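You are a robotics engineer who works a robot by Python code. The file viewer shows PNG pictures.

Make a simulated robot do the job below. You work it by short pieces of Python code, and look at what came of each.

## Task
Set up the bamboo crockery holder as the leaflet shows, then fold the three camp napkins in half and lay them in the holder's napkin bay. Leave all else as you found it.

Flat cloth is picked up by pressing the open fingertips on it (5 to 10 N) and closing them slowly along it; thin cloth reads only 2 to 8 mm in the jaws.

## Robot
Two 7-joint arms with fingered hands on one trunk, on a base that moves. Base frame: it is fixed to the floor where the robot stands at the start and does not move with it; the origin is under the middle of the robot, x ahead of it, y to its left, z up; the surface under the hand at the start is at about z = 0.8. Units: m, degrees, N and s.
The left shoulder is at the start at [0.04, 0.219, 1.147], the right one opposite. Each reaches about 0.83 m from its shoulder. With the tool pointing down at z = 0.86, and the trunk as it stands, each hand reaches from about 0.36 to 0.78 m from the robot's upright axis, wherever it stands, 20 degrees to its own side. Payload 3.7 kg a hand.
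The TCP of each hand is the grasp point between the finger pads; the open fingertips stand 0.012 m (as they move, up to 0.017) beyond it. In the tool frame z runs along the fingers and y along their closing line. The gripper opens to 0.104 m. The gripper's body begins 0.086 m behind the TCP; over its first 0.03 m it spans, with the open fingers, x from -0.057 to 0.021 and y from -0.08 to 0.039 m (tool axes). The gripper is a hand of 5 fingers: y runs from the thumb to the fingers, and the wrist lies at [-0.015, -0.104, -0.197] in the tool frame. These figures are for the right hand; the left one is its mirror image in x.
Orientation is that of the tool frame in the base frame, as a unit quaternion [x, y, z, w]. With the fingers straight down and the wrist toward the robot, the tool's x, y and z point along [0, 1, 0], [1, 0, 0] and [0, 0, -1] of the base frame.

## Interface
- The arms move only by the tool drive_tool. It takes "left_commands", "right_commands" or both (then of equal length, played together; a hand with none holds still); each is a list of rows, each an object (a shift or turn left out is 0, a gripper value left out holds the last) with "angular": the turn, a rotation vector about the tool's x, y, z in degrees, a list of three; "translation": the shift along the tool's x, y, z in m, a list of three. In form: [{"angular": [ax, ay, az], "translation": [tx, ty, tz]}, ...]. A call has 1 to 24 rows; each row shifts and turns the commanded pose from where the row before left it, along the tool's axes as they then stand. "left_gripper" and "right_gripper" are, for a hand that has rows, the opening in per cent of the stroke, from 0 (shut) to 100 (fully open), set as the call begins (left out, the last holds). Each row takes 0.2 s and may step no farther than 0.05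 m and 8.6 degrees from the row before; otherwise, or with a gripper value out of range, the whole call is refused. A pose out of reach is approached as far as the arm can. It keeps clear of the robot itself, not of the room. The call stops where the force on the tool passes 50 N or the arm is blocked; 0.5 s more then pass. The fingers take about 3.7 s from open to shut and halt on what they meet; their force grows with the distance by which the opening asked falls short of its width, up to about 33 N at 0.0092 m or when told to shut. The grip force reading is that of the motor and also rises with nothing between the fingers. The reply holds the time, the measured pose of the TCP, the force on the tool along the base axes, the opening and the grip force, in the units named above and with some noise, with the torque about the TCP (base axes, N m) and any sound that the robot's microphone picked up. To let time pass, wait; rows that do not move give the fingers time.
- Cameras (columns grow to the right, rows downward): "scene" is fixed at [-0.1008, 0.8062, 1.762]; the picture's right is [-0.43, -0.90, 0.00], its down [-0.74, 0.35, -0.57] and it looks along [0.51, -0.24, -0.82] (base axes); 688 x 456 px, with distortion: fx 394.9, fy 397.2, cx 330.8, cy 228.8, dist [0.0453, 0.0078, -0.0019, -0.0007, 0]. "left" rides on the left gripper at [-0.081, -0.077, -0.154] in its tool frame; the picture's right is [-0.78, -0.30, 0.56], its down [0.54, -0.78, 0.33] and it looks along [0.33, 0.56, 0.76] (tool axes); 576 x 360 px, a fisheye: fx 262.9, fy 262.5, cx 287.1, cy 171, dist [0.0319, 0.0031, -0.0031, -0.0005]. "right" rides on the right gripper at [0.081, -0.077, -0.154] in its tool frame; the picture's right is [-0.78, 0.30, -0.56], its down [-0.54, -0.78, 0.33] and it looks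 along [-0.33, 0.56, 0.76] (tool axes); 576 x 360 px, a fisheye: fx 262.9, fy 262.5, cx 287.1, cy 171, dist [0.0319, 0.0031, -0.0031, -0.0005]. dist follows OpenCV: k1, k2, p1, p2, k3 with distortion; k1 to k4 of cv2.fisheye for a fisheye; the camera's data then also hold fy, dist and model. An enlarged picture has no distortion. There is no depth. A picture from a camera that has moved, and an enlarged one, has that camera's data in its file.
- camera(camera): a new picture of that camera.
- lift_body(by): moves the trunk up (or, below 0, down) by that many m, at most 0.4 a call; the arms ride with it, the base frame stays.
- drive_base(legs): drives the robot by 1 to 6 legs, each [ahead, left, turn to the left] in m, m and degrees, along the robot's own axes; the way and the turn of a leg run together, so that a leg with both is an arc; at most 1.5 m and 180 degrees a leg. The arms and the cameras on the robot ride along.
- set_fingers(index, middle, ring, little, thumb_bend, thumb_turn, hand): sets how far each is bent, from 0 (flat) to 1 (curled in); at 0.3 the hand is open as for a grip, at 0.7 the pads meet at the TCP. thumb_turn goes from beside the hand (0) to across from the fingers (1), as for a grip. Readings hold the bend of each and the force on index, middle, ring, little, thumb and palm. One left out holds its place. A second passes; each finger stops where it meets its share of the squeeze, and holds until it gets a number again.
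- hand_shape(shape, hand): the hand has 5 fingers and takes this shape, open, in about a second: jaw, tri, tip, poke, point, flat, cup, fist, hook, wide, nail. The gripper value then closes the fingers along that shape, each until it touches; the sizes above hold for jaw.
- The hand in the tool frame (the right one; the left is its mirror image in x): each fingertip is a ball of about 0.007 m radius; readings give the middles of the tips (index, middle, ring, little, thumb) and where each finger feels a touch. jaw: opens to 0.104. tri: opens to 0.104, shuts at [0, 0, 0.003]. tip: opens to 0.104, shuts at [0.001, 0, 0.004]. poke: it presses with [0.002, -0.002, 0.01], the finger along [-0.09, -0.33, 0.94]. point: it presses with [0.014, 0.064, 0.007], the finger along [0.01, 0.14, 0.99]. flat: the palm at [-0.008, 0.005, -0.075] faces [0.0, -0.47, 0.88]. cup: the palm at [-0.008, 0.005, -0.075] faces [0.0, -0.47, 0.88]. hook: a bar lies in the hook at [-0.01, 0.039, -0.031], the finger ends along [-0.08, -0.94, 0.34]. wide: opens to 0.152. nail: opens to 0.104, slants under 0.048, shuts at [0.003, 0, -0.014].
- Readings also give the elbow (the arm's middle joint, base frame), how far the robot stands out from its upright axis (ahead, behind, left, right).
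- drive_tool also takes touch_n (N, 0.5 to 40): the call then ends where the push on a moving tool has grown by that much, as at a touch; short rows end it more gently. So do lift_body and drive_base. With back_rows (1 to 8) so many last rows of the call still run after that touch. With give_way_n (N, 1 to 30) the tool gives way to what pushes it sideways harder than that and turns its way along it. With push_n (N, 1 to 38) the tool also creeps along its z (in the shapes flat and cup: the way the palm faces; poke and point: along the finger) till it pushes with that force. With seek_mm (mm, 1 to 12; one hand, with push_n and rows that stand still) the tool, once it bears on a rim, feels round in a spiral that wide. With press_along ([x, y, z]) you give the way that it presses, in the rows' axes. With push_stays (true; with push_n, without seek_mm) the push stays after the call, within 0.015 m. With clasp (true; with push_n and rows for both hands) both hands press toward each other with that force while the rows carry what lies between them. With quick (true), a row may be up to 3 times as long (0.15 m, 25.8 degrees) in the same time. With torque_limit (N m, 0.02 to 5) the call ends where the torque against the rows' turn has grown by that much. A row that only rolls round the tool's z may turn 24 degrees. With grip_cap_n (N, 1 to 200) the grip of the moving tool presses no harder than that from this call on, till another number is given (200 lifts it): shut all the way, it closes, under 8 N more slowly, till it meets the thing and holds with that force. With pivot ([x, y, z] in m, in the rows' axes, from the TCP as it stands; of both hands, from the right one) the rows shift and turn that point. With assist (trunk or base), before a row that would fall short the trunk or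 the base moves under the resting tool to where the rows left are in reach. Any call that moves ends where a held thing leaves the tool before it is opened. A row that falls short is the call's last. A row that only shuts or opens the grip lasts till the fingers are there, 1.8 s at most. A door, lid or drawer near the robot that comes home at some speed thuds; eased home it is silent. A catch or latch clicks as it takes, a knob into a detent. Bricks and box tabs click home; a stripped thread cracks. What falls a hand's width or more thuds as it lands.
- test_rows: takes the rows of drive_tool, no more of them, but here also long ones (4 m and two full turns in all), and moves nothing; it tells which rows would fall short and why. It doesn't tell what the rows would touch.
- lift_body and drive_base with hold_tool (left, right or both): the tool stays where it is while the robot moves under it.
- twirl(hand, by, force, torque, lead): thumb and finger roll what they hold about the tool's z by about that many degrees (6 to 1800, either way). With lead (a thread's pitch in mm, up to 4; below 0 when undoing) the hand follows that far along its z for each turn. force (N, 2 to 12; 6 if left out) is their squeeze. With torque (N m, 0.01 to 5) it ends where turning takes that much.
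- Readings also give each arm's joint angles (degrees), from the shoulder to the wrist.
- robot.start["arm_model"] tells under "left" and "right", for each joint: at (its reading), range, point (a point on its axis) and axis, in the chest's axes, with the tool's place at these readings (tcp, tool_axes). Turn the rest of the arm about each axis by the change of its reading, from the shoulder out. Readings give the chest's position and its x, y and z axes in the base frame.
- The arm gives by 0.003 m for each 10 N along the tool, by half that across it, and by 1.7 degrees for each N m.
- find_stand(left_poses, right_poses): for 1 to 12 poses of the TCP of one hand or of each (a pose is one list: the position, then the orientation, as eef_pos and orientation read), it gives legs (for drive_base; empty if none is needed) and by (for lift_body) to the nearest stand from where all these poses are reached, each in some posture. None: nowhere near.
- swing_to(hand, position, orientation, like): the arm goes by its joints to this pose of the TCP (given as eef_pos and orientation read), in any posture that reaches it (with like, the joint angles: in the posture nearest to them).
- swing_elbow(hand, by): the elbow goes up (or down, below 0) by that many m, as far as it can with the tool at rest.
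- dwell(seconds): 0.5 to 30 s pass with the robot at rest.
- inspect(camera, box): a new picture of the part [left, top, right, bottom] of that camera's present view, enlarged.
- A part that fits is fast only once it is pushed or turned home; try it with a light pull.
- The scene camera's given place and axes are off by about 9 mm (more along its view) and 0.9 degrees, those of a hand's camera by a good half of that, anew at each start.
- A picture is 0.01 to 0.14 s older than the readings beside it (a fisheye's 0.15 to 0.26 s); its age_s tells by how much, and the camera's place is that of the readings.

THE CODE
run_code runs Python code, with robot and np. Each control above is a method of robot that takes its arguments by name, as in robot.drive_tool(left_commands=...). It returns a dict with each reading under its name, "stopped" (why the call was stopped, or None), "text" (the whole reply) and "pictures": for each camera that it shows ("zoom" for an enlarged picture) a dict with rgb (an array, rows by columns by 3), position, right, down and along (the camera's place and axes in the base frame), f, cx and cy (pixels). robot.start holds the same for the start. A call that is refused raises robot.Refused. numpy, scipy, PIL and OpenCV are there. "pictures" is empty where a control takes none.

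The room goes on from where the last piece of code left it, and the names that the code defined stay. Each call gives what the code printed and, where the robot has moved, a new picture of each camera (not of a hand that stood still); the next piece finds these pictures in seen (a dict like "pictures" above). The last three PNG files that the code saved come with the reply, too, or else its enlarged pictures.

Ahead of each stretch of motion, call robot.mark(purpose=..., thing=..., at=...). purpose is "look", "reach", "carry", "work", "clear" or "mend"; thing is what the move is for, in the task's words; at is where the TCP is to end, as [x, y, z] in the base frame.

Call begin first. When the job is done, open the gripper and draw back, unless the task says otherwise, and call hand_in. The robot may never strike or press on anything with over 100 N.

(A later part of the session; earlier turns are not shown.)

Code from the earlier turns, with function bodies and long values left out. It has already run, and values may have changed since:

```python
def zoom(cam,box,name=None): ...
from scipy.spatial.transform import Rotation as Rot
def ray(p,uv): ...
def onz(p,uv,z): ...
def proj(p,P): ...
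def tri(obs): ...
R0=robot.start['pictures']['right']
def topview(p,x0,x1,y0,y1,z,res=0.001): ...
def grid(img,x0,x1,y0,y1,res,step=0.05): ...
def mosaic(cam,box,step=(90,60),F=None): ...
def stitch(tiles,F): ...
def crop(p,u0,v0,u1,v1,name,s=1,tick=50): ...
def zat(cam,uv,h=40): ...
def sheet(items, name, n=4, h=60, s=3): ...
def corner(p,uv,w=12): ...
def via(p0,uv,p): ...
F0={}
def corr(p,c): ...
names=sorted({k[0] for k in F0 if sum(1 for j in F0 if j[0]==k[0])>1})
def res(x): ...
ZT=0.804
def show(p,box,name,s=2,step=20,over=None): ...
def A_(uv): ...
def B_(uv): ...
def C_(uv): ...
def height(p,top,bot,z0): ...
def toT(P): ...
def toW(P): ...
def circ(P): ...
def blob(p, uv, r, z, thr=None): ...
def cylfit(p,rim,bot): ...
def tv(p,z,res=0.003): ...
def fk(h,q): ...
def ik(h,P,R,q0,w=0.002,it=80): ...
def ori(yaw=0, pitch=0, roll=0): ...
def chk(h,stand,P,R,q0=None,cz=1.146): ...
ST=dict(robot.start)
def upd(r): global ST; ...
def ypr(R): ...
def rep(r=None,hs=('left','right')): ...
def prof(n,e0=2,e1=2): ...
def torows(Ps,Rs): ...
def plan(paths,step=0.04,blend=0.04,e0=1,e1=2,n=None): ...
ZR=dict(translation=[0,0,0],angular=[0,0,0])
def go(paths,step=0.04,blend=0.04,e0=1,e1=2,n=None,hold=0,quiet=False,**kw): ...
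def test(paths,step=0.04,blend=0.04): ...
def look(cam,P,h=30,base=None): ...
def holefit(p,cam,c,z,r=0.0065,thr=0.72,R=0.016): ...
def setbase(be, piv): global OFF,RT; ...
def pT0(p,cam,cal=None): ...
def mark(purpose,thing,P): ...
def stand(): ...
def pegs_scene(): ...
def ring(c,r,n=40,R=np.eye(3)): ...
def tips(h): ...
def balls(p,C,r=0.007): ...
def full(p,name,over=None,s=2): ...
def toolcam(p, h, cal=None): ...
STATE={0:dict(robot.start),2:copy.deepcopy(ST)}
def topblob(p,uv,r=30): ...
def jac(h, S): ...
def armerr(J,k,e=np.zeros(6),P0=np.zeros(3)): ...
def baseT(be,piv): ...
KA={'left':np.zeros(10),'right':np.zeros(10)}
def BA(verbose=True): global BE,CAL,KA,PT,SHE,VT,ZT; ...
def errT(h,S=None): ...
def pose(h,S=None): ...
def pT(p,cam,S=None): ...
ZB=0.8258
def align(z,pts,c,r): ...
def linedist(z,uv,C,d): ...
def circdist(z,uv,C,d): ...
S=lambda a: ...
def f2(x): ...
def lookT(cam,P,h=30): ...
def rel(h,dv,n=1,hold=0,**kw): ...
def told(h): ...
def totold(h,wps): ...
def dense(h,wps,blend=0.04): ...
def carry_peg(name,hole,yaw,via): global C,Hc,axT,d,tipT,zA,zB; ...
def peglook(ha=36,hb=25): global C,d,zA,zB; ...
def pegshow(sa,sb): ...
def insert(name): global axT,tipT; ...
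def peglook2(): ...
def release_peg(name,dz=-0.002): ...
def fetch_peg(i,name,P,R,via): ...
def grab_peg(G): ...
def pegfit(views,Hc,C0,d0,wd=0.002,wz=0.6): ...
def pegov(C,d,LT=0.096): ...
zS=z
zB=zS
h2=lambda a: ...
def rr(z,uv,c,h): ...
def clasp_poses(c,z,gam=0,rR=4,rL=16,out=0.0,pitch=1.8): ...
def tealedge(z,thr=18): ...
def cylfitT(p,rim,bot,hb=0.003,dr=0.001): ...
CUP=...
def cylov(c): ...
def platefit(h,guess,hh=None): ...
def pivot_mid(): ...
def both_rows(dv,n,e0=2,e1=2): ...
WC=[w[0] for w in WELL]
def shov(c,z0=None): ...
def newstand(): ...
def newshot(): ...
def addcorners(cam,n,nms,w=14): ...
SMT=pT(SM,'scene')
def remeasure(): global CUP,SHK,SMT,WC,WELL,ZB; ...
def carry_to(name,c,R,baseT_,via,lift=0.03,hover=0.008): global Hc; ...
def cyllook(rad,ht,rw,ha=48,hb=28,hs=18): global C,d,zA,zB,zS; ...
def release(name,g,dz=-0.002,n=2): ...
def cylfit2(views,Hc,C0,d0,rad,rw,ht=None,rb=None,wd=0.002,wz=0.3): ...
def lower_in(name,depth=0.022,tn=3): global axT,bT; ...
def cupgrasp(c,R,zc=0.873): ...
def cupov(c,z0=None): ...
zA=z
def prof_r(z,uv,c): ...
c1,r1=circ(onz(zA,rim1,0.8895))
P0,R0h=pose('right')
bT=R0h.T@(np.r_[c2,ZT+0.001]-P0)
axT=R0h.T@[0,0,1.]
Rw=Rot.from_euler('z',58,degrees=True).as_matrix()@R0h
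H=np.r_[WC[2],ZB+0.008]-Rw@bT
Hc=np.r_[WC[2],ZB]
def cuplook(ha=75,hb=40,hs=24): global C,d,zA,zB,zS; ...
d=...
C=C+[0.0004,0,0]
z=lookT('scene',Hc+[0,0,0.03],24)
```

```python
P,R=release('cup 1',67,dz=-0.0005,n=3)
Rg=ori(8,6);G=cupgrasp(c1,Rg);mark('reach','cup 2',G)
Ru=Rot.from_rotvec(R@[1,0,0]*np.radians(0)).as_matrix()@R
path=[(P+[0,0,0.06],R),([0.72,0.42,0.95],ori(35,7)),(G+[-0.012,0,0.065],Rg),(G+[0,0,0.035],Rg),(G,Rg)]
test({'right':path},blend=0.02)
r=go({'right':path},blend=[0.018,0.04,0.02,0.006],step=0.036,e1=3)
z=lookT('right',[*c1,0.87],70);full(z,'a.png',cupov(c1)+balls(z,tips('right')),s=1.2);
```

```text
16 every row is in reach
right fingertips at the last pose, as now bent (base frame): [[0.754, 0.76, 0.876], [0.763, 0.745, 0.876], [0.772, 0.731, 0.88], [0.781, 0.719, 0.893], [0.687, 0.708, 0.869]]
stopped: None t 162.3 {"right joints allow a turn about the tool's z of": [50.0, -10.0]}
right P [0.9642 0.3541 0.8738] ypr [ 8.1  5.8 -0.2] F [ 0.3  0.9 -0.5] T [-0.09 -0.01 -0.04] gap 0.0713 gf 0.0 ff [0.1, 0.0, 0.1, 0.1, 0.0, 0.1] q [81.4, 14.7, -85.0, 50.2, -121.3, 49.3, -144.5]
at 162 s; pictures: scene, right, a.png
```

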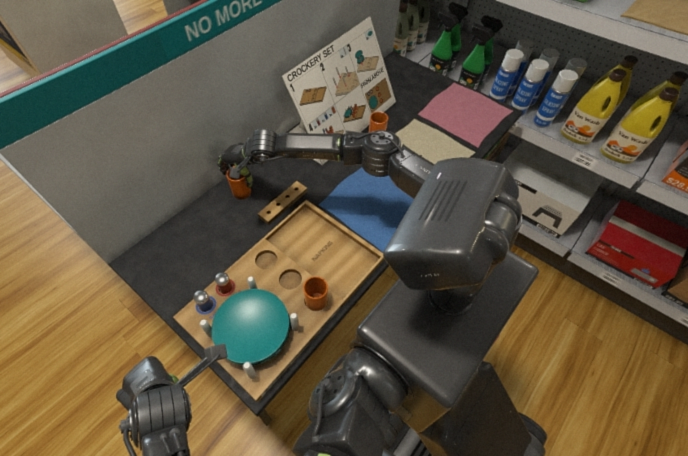

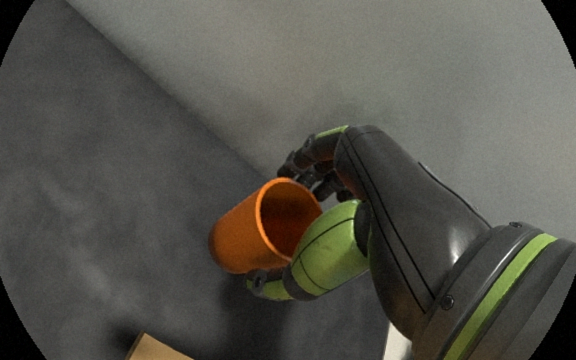

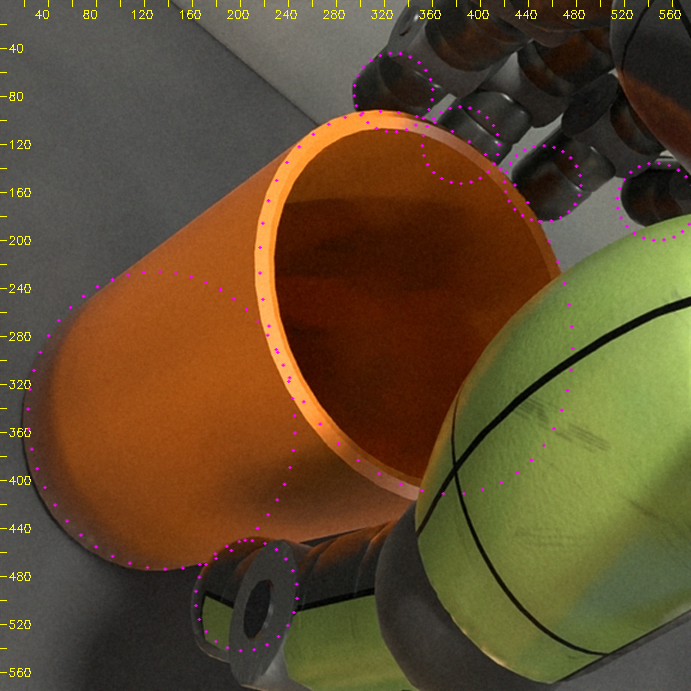

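```python
r=upd(robot.drive_tool(right_commands=[ZR],right_gripper=44));rep(r,['right']);print(ST['right_fingertips'])
P0,R0h=pose('right');bT=R0h.T@(np.r_[c1,ZT+0.003]-P0);axT=R0h.T@[0,0,1.]
Rw=Rot.from_euler('z',42,degrees=True).as_matrix()@R0h;Hc=np.r_[WC[1],ZB];H=Hc+[0.0012,0,0.010]-Rw@bT
mark('carry','cup 2',H-[0,0,0.024])
if ST['right_finger_force']>8:
    r=go({'right':[(P0+[-0.006,0,0.055],R0h),([0.76,0.42,0.94],ori(32,6)),(H+[0.004,-0.002,0.028],Rw),(H,Rw)]},step=0.036,blend=0.03,e0=2);print(ST['right_fingertips'])
    cuplook()
```

```text
stopped: None t 163.4 {'left_mean force': [0.19, 0.16, 0.09], 'right_mean force': [-0.08, 0.89, -0.58], 'right_touch': [[0.0042, 0.0313, 0.0041], [-0.0083, 0.03, 0.0029], None, None, [0.0001, -0.0271, 0.0031]], "right joints allow a turn about the tool's z of": [50.0, -10.0]}
right P [0.9643 0.3541 0.8736] ypr [ 8.1  5.8 -0.2] F [ 0.4  0.8 -0.5] T [-0.1  -0.02 -0.04] gap 0.0468 gf 17.4 ff [15.2, 9.7, 0.0, 0.0, 24.8, 0.0] q [81.4, 14.7, -85.0, 50.2, -121.3, 49.3, -144.5]
[[0.0063, 0.0351, 0.0039], [-0.0116, 0.034, 0.0039], [-0.0285, 0.0276, -0.0004], [-0.0419, 0.0301, -0.0127], [0.0012, -0.031, 0.0032]]
stopped: None t 166.7 {'right_touch': [[0.0043, 0.0289, 0.0032], [-0.01, 0.0288, 0.0035], None, None, [0.0001, -0.0289, 0.0029]], "right joints allow a turn about the tool's z of": [320.0, -20.0]}
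right P [0.6295 0.4799 0.9067] ypr [49.8  6.   0.1] F [ 0.2  0.8 -1. ] T [-0.06  0.02  0.  ] gap 0.0497 gf 13.4 ff [7.2, 5.6, 0.0, 0.0, 12.6, 0.0] q [80.8, 32.5, -87.5, 126.6, -129.2, 62.0, -129.6]
[[0.0065, 0.0328, 0.0041], [-0.0117, 0.0332, 0.0042], [-0.0274, 0.027, -0.0002], [-0.0428, 0.0293, -0.0117], [0.0005, -0.0332, 0.0032]]
at 167 s; pictures: scene, right, a.png, b.png, c.png
```

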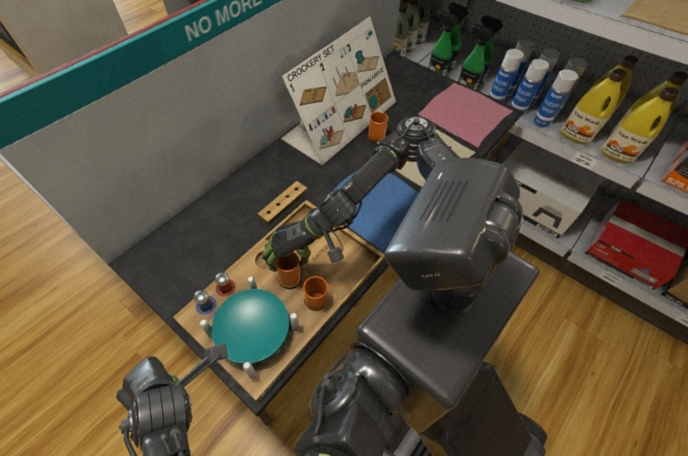

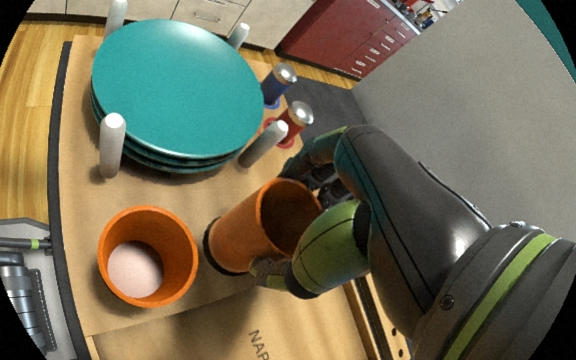

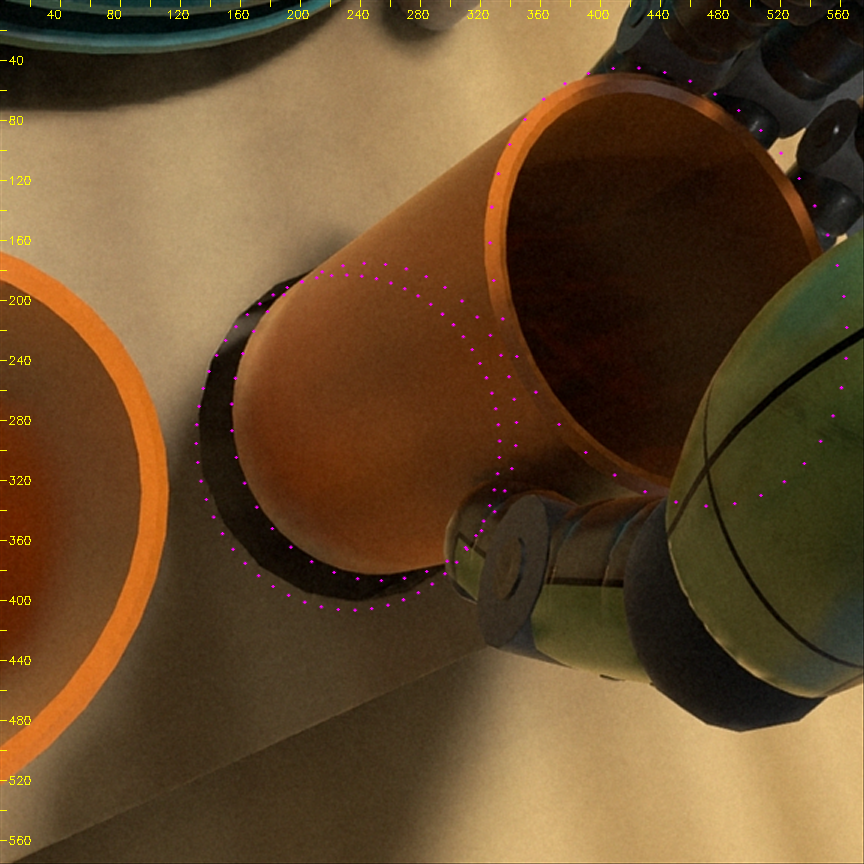

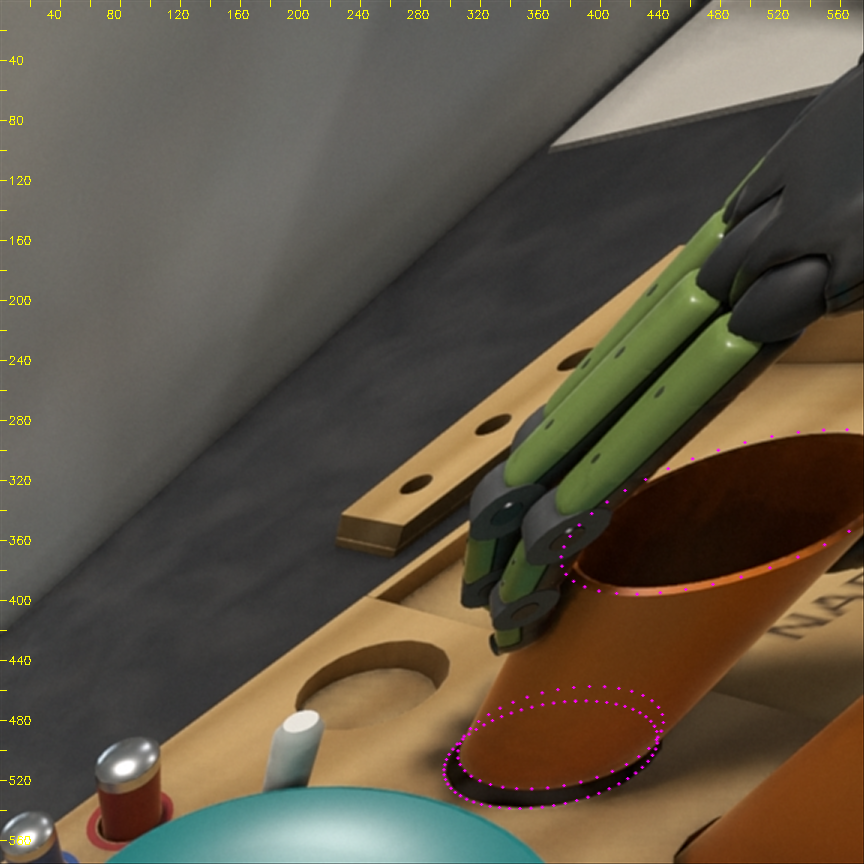

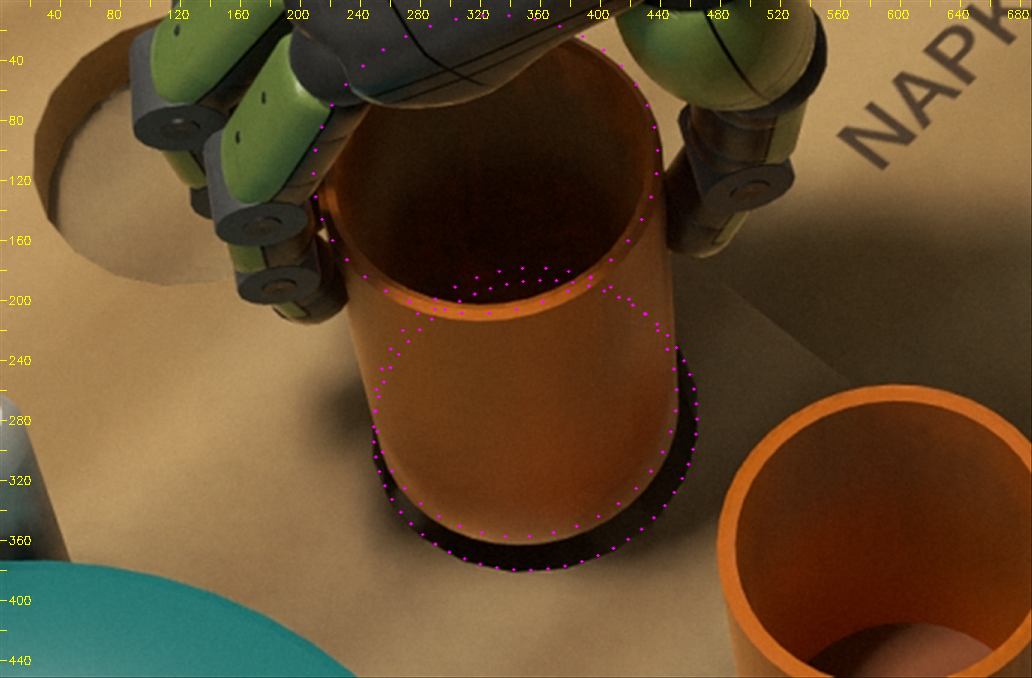

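```python
P,R=pose('right')
r=go({'right':[(P+[-0.0005,0,-0.030],R)]},step=0.005,e0=0,e1=0,touch_n=3)
P2,R2=pose('right');b=P2+R2@bT-Hc;print('base rel',b)
if b[2]<-0.010:
    P,R=release('cup 2',67,dz=-0.0005,n=3)
    Rg=ori(-15,0);G=cupgrasp(CUP[2],Rg);mark('reach','cup 3',G)
    path=[(P+[0,0,0.06],R),([0.72,0.15,0.96],ori(10,2)),(G+[-0.01,0.02,0.07],Rg),(G+[0,0,0.042],Rg)]
    test({'right':path+[(G,Rg)]},blend=0.02)
    r=go({'right':path},blend=[0.018,0.04,0.02],step=0.038,e1=2)
    z=lookT('right',[*CUP[2][:2],0.87],62);zA=z;full(z,'a.png',cupov(CUP[2])+balls(z,tips('right')),s=1.5)
```

```text
stopped: stopped in row 7 (right hand): the force on the tool changed by as much as was asked; the commanded pose now lies on the row's line, as far along as the tool got t 168.7 {'right_touch': [[0.0034, 0.0285, 0.0033], [-0.0094, 0.029, 0.0035], None, None, [0.0, -0.0287, 0.0029]], "right joints allow a turn about the tool's z of": [320.0, -30.0], 'stopped in row 7 (right hand)': "the force on the tool changed by as much as was asked; the commanded pose now lies on the row's line, as far along as the tool got"}
right P [0.6294 0.4793 0.8839] ypr [49.7  5.9  0.2] F [ 0.2  0.7 -0.6] T [-0.04 -0.    0.  ] gap 0.0499 gf 14.2 ff [8.7, 5.6, 0.0, 0.0, 13.7, 0.0] q [77.9, 32.7, -89.2, 126.0, -133.2, 60.5, -129.4]
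base rel [-0.0002  0.0008 -0.0117]
21 every row is in reach
right fingertips at the last pose, as now bent (base frame): [[0.812, 0.243, 0.877], [0.816, 0.226, 0.877], [0.819, 0.21, 0.881], [0.822, 0.195, 0.894], [0.73, 0.222, 0.877]]
stopped: None t 175.3 {"right joints allow a turn about the tool's z of": [100.0, 0.0]}
right P [ 0.7944 -0.1208  0.9202] ypr [-14.6   0.3   0. ] F [ 0.2  0.6 -0.4] T [-0.07 -0.01 -0.03] gap 0.0708 gf 0.1 ff [0.0, 0.1, 0.1, 0.0, 0.0, 0.0] q [82.8, 71.2, -81.0, 66.3, -99.1, 53.9, -169.6]
at 175 s; pictures: scene, right, a.png
```

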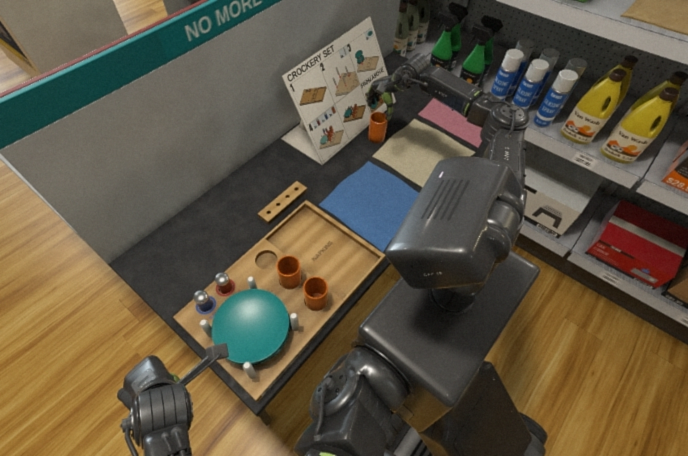

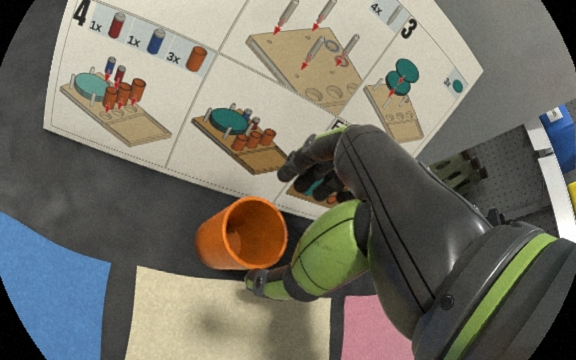

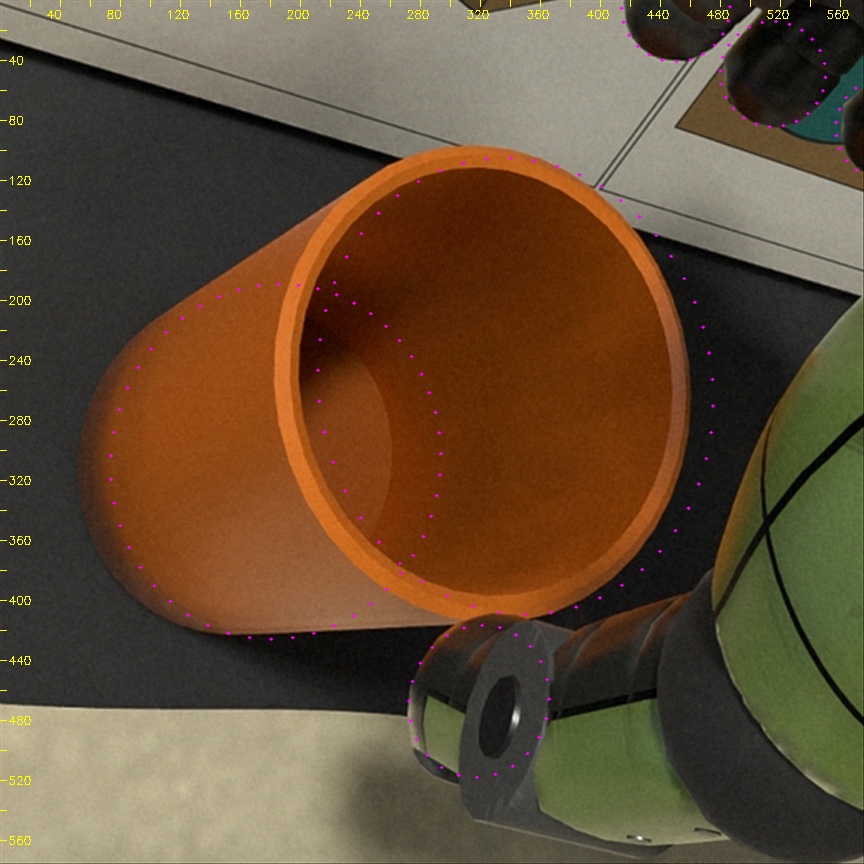

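```python
c3,r3=circ(onz(zA,S([(274,380),(300,260),(380,170),(470,145),(570,175),(650,260),(690,390),(665,520),(590,597),(400,600),(320,520)]),0.8895));print(c3,r3)
Rg=ori(-20,0);G=cupgrasp(c3,Rg)
r=go({'right':[(G+[0,0,0.028],Rg),(G,Rg)]},step=0.016,blend=0.005)
r=upd(robot.drive_tool(right_commands=[ZR],right_gripper=44));rep(r,['right']);print(ST['right_fingertips'])
P0,R0h=pose('right');bT=R0h.T@(np.r_[c3,ZT+0.003]-P0);axT=R0h.T@[0,0,1.]
Rw=Rot.from_euler('z',62,degrees=True).as_matrix()@R0h;Hc=np.r_[WC[0],ZB];H=Hc+[0.0007,0,0.010]-Rw@bT
mark('carry','cup 3',H-[0,0,0.024])
if ST['right_finger_force']>8:
    r=go({'right':[(P0+[-0.004,0,0.06],R0h),([0.745,0.12,0.945],ori(5)),(H+[0.004,-0.02,0.032],Rw),(H+[0,0,0.012],Rw),(H,Rw)]},step=0.036,blend=0.03,e0=2);print(ST['right_fingertips'])
    cuplook()
```

```text
[ 0.7919 -0.1209] 0.029901425464721645
stopped: None t 177.0 {"right joints allow a turn about the tool's z of": [100.0, 0.0]}
right P [ 0.7911 -0.1183  0.8768] ypr [-19.8   0.1  -0.2] F [ 0.1  0.5 -0.4] T [-0.08 -0.02 -0.04] gap 0.0708 gf 0.0 ff [0.1, 0.0, 0.0, 0.0, 0.0, 0.0] q [78.2, 71.1, -83.1, 68.5, -104.6, 49.1, -158.6]
stopped: None t 178.1 {'left_mean force': [0.31, 0.18, 0.22], 'right_mean force': [-0.03, 0.68, -0.42], 'right_touch': [[0.0055, 0.0308, 0.0045], [-0.0084, 0.0314, 0.0045], None, None, [0.0, -0.0264, 0.0034]], "right joints allow a turn about the tool's z of": [100.0, 0.0]}
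right P [ 0.7909 -0.1182  0.8765] ypr [-19.8   0.1  -0.2] F [ 0.2  0.6 -0.5] T [-0.07 -0.01 -0.03] gap 0.047 gf 18.4 ff [15.0, 9.9, 0.0, 0.1, 24.8, 0.0] q [78.2, 71.1, -83.1, 68.6, -104.7, 49.1, -158.4]
[[0.0055, 0.035, 0.0049], [-0.0114, 0.0355, 0.0033], [-0.0285, 0.0284, -0.0004], [-0.0419, 0.0304, -0.0114], [-0.0008, -0.031, 0.0036]]
stopped: None t 183.3 {'right_touch': [[0.0057, 0.0293, 0.0039], [-0.0088, 0.0303, 0.0041], None, None, [0.0, -0.0284, 0.0025]], "right joints allow a turn about the tool's z of": [340.0, -20.0]}
right P [0.7251 0.4789 0.9094] ypr [41.7  0.  -0. ] F [ 0.1  0.7 -1.1] T [-0.06 -0.01 -0.01] gap 0.0502 gf 15.7 ff [8.2, 6.1, 0.0, 0.0, 14.2, 0.0] q [84.7, 25.6, -86.4, 104.5, -117.6, 62.8, -138.8]
[[0.0072, 0.0336, 0.0042], [-0.0115, 0.0344, 0.0041], [-0.0278, 0.0288, 0.0], [-0.0426, 0.0292, -0.0127], [-0.0003, -0.0324, 0.0021]]
at 183 s; pictures: scene, right, a.png, b.png, c.png
```

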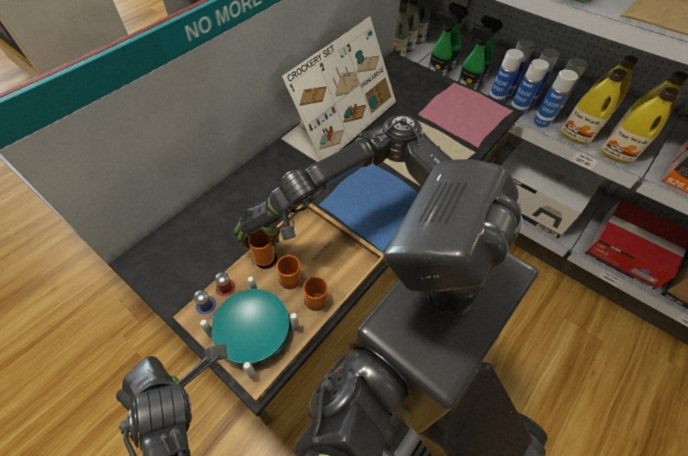

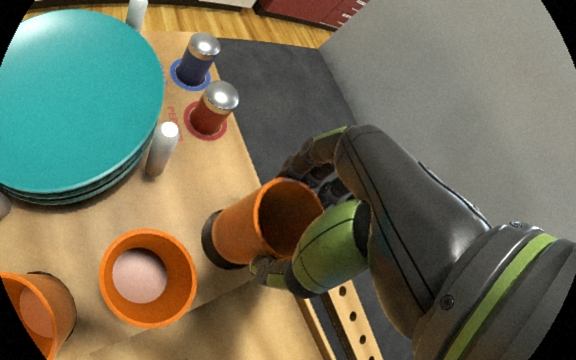

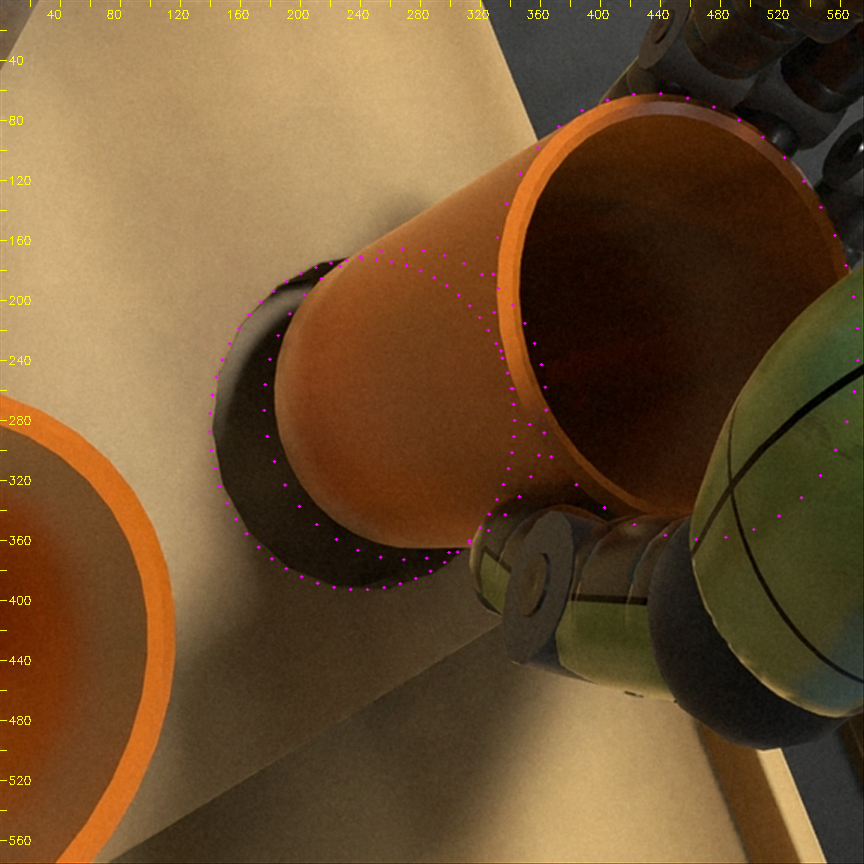

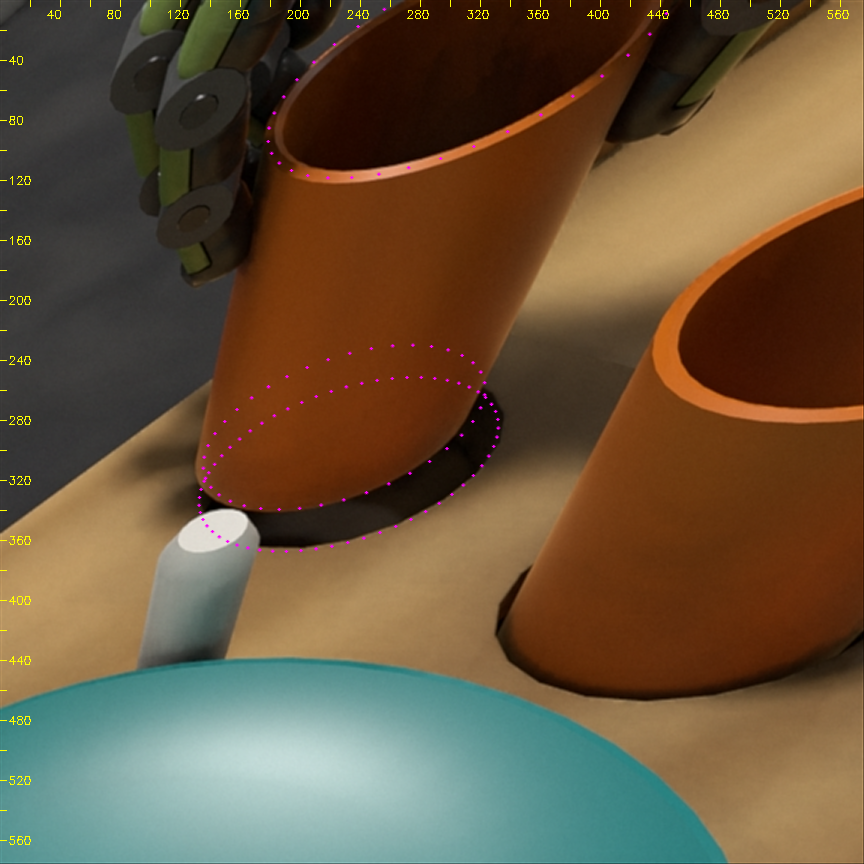

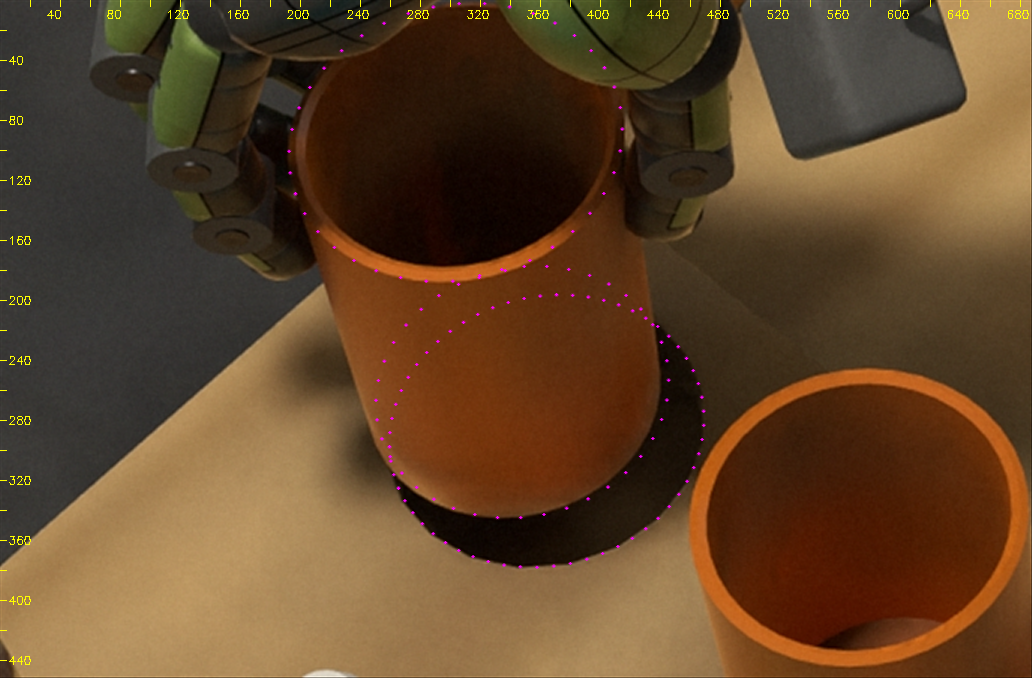

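```python
C,d,sh=cylfit2([(zA,dict(hole=[(212,428),(222,360),(255,300),(300,268),(340,258),(230,500),(280,560),(360,588),(430,575)],end=[(274,400),(285,335),(310,295),(295,480),(350,535),(410,548)],top=[(497,290),(520,185),(580,115),(655,94),(750,120),(820,205),(520,400),(600,485)])),
(zS,dict(hole=[(398,490),(450,545),(535,567),(620,545),(685,485),(706,420),(690,358)],end=[(380,440),(420,490),(500,518),(580,495),(640,440),(660,380)],top=[(295,150),(320,235),(380,272),(445,282),(530,260),(600,200),(624,125)])),
(zB,dict(hole=[(270,547),(330,545),(420,520),(485,465),(503,420),(490,392)],end=[(197,480),(270,512),(350,502),(420,468)]))],Hc,C,d,0.0297,0.0303,ht=0.0865,rb=0.0282)
if abs(C-Hc)[:2].max()<0.008: b=lower_in('cup 3',depth=0.021,tn=3)
z=lookT('scene',Hc+[0,0,0.03],24);full(z,'a.png',[ring(Hc,0.0303,60),ring(Hc+[0,0,0.089-0.016],0.0297,40)],s=1.2);
```

```text
cam shift [-0.0004 -0.0004]
cam shift [0.0002 0.0002]
cam shift [0.0009 0.001 ]
base-hole [0.0066 0.0009 0.0093] tilt [ 0.034  -0.6801] res 0.0016340549708722708 0.0007010162696739289
stopped: stopped in row 5 (right hand): the force on the tool changed by as much as was asked; the commanded pose now lies on the row's line, as far along as the tool got t 185.6 {'right_touch': [[0.0058, 0.0297, 0.0037], [-0.0089, 0.0299, 0.0049], None, None, [0.0006, -0.0277, 0.0028]], "right joints allow a turn about the tool's z of": [340.0, -20.0], 'stopped in row 5 (right hand)': "the force on the tool changed by as much as was asked; the commanded pose now lies on the row's line, as far along as the tool got"}
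right P [0.7189 0.4787 0.8845] ypr [41.6 -0.6 -0.6] F [-0.1  0.4 -0.2] T [-0.06 -0.01 -0.01] gap 0.0504 gf 16.1 ff [8.4, 6.2, 0.0, 0.2, 14.5, 0.0] q [82.5, 25.4, -88.2, 105.2, -121.0, 62.1, -137.2]
base rel [ 0.0003 -0.0004 -0.0156]
at 186 s; pictures: scene, right, a.png
```

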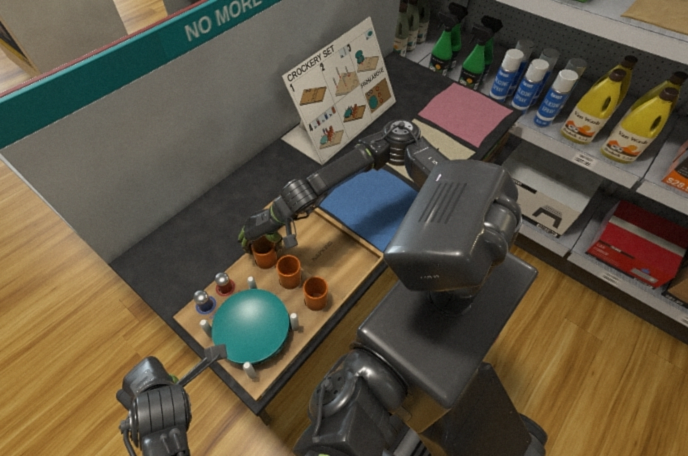

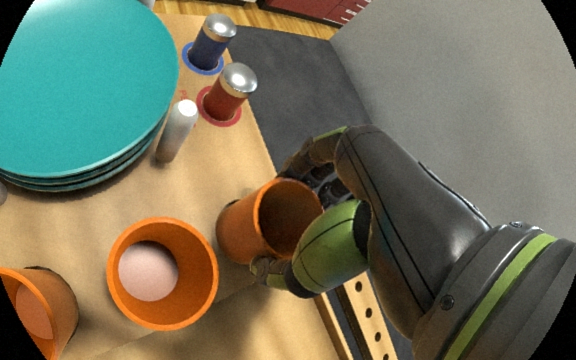

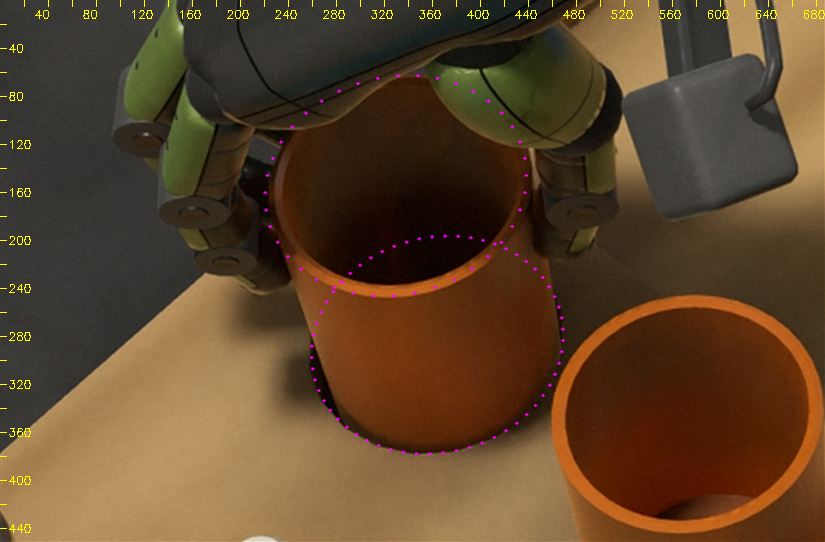

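```python
zsh=pT(zoom('scene',[420,0,688,260]),'scene');full(zsh,'a.png',s=2)
q=pT0(R0,'right');Rm,t=armerr(jac('right',STATE[0]),KA['right'],P0=jac('right',STATE[0])[0][6]);q['position']=Rm@q['position']+t
for a_ in ['right','down','along']: q[a_]=Rm@q[a_]
R0T=q;full(R0T,'b.png',s=2.3)
for k in names: print(k,PT[k])
print(onz(SMT,F0['pink_fr','scene'][1],ZT+0.002),onz(SMT,[A_([988,752]),C_([570,27]),C_([1043,398]),C_([1277,139])],ZB))
```

```text
beige_fl [ 0.7499 -0.0428  0.8016]
beige_fr [ 0.7443 -0.2919  0.8021]
beige_nl [ 0.4979 -0.0353  0.802 ]
beige_nr [ 0.4925 -0.284   0.8022]
blue_fl [0.7509 0.2311 0.8024]
blue_fr [ 0.7458 -0.0177  0.8016]
blue_nl [0.4988 0.2391 0.8023]
blue_nr [ 0.4939 -0.0099  0.8028]
leaf2 [1.0424 0.0968 0.8024]
pink_fl [ 0.7493 -0.3186  0.8033]
pink_nl [ 0.4966 -0.309   0.8021]
[[ 0.7426 -0.564   0.8024]] [[0.7735 0.2657 0.8254]
 [0.776  0.4325 0.8254]
 [0.4879 0.4338 0.8254]
 [0.4874 0.2661 0.8254]]
at 186 s; pictures: a.png, b.png
```

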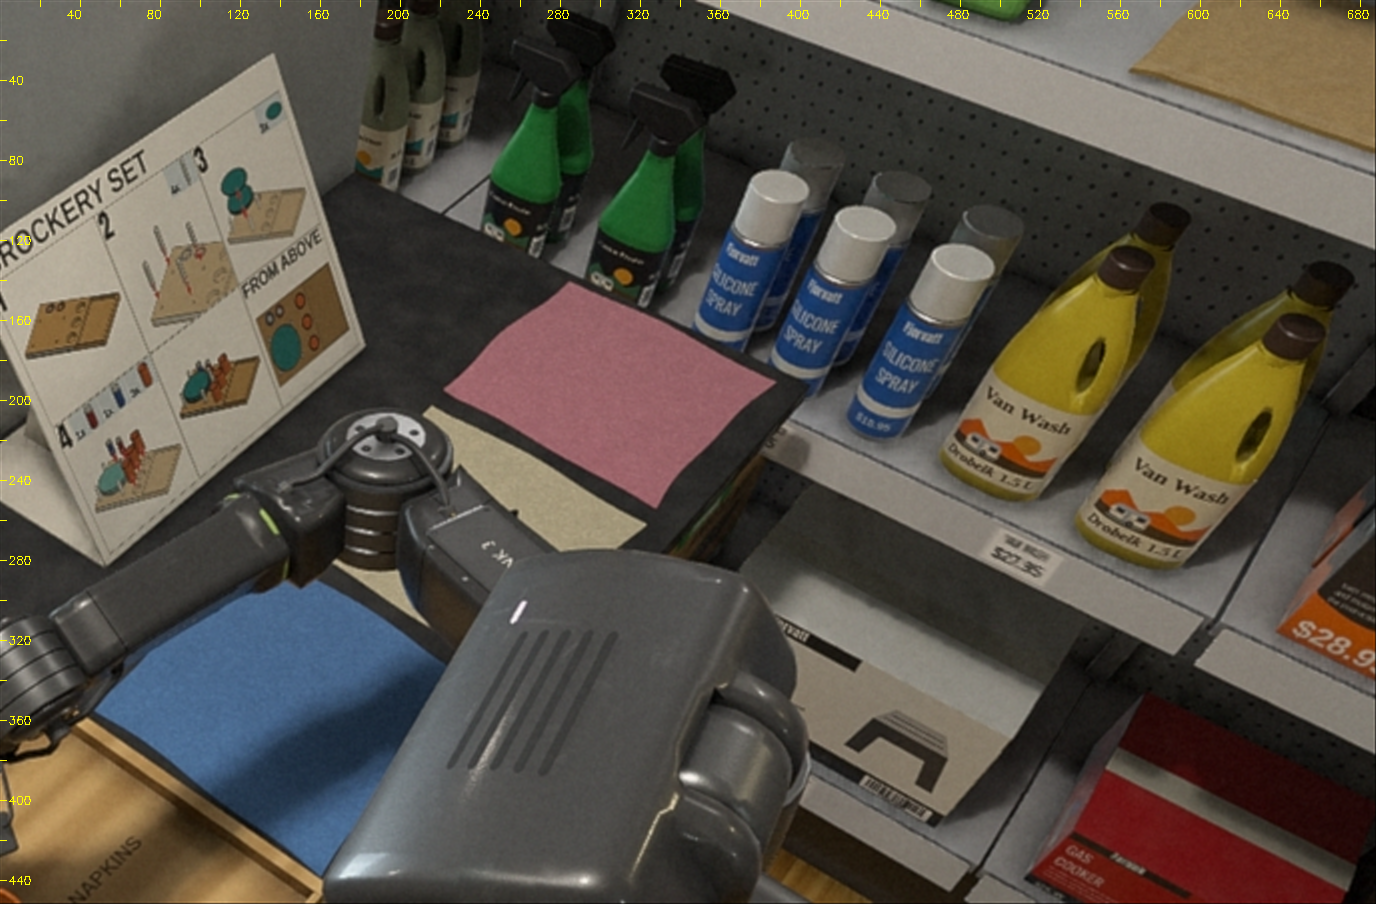

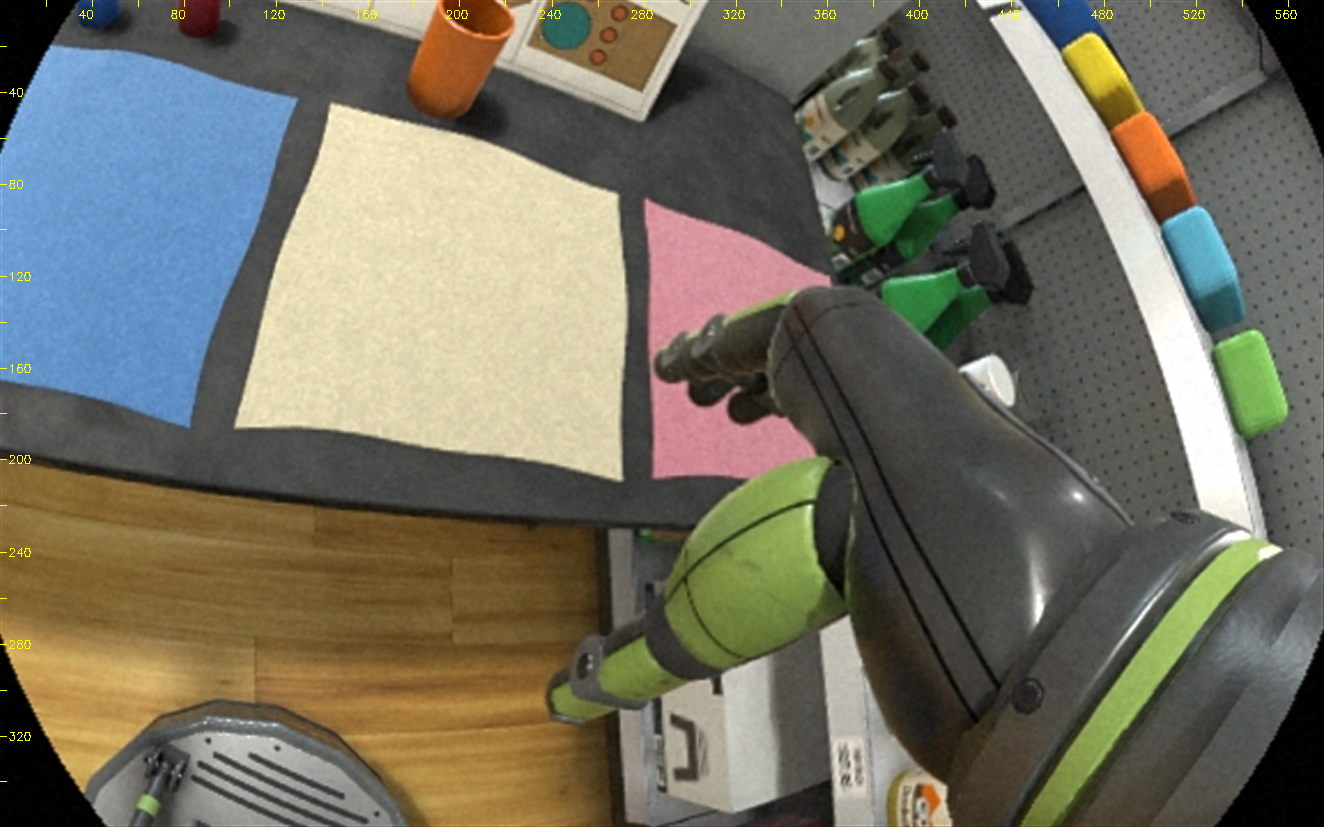

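```python
k23=lambda a:np.array(a)/2.3
print('price tag',tri([(zsh,h2((1018,553))),(R0T,k23((852,762)))]))
print('green sponge',tri([(zsh,h2((985,8))),(R0T,k23((1240,385)))]))
print('spray head',tri([(zsh,h2((665,110))),(R0T,k23((985,250)))]))
def edge(v):
    A=[];b_=[]
    for z,uv in v:
        r=ray(z,uv)[0];n=np.array([r[2],-r[1]]);A.append(n);b_.append(n@z['position'][1:])
    return np.linalg.lstsq(np.array(A),np.array(b_),rcond=None)[0]
print('upper shelf lower edge',edge([(zsh,h2((1000,112))),(R0T,k23((1160,375)))]),'top edge',edge([(zsh,h2((1000,45))),(R0T,k23((1205,360)))]))
print('floor edge',onz(R0T,k23([(600,560),(610,800)]),0.0))
pnr=onz(zsh,h2([(776,382)]),ZT+0.002)[0];print('pink nr',pnr,'table corner',onz(zsh,h2([(808,382),(352,172)]),ZT))
NAP={'blue':[PT['blue_nl'],PT['blue_fl'],PT['blue_fr'],PT['blue_nr']],'beige':[PT['beige_nl'],PT['beige_fl'],PT['beige_fr'],PT['beige_nr']],'pink':[PT['pink_nl'],PT['pink_fl'],onz(SMT,F0['pink_fr','scene'][1],ZT+0.002)[0],pnr]}
for k in NAP: NAP[k]=np.array(NAP[k]);print(k,NAP[k].mean(0))
```

```text
price tag (array([ 0.2022, -0.6454,  0.6739]), [0.0006233863444948175, 0.000623386344494699])
green sponge (array([ 0.4938, -0.6584,  1.1469]), [0.007389912825836398, 0.007389912825836399])
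spray head (array([ 0.745 , -0.6878,  0.9431]), [0.0037989146703450824, 0.0037989146703449137])
upper shelf lower edge [-0.6398  1.082 ] top edge [-0.6588  1.1239]
floor edge [[ 0.5293 -0.6997  0.    ]
 [ 0.012  -0.6889  0.    ]]
pink nr [ 0.4918 -0.5573  0.8024] table corner [[ 0.4668 -0.5819  0.8004]
 [ 1.05   -0.5812  0.8004]]
blue [0.6223 0.1107 0.8023]
beige [ 0.6212 -0.1635  0.802 ]
pink [ 0.6201 -0.4372  0.8026]
at 186 s; pictures: none, as the robot has not moved
```

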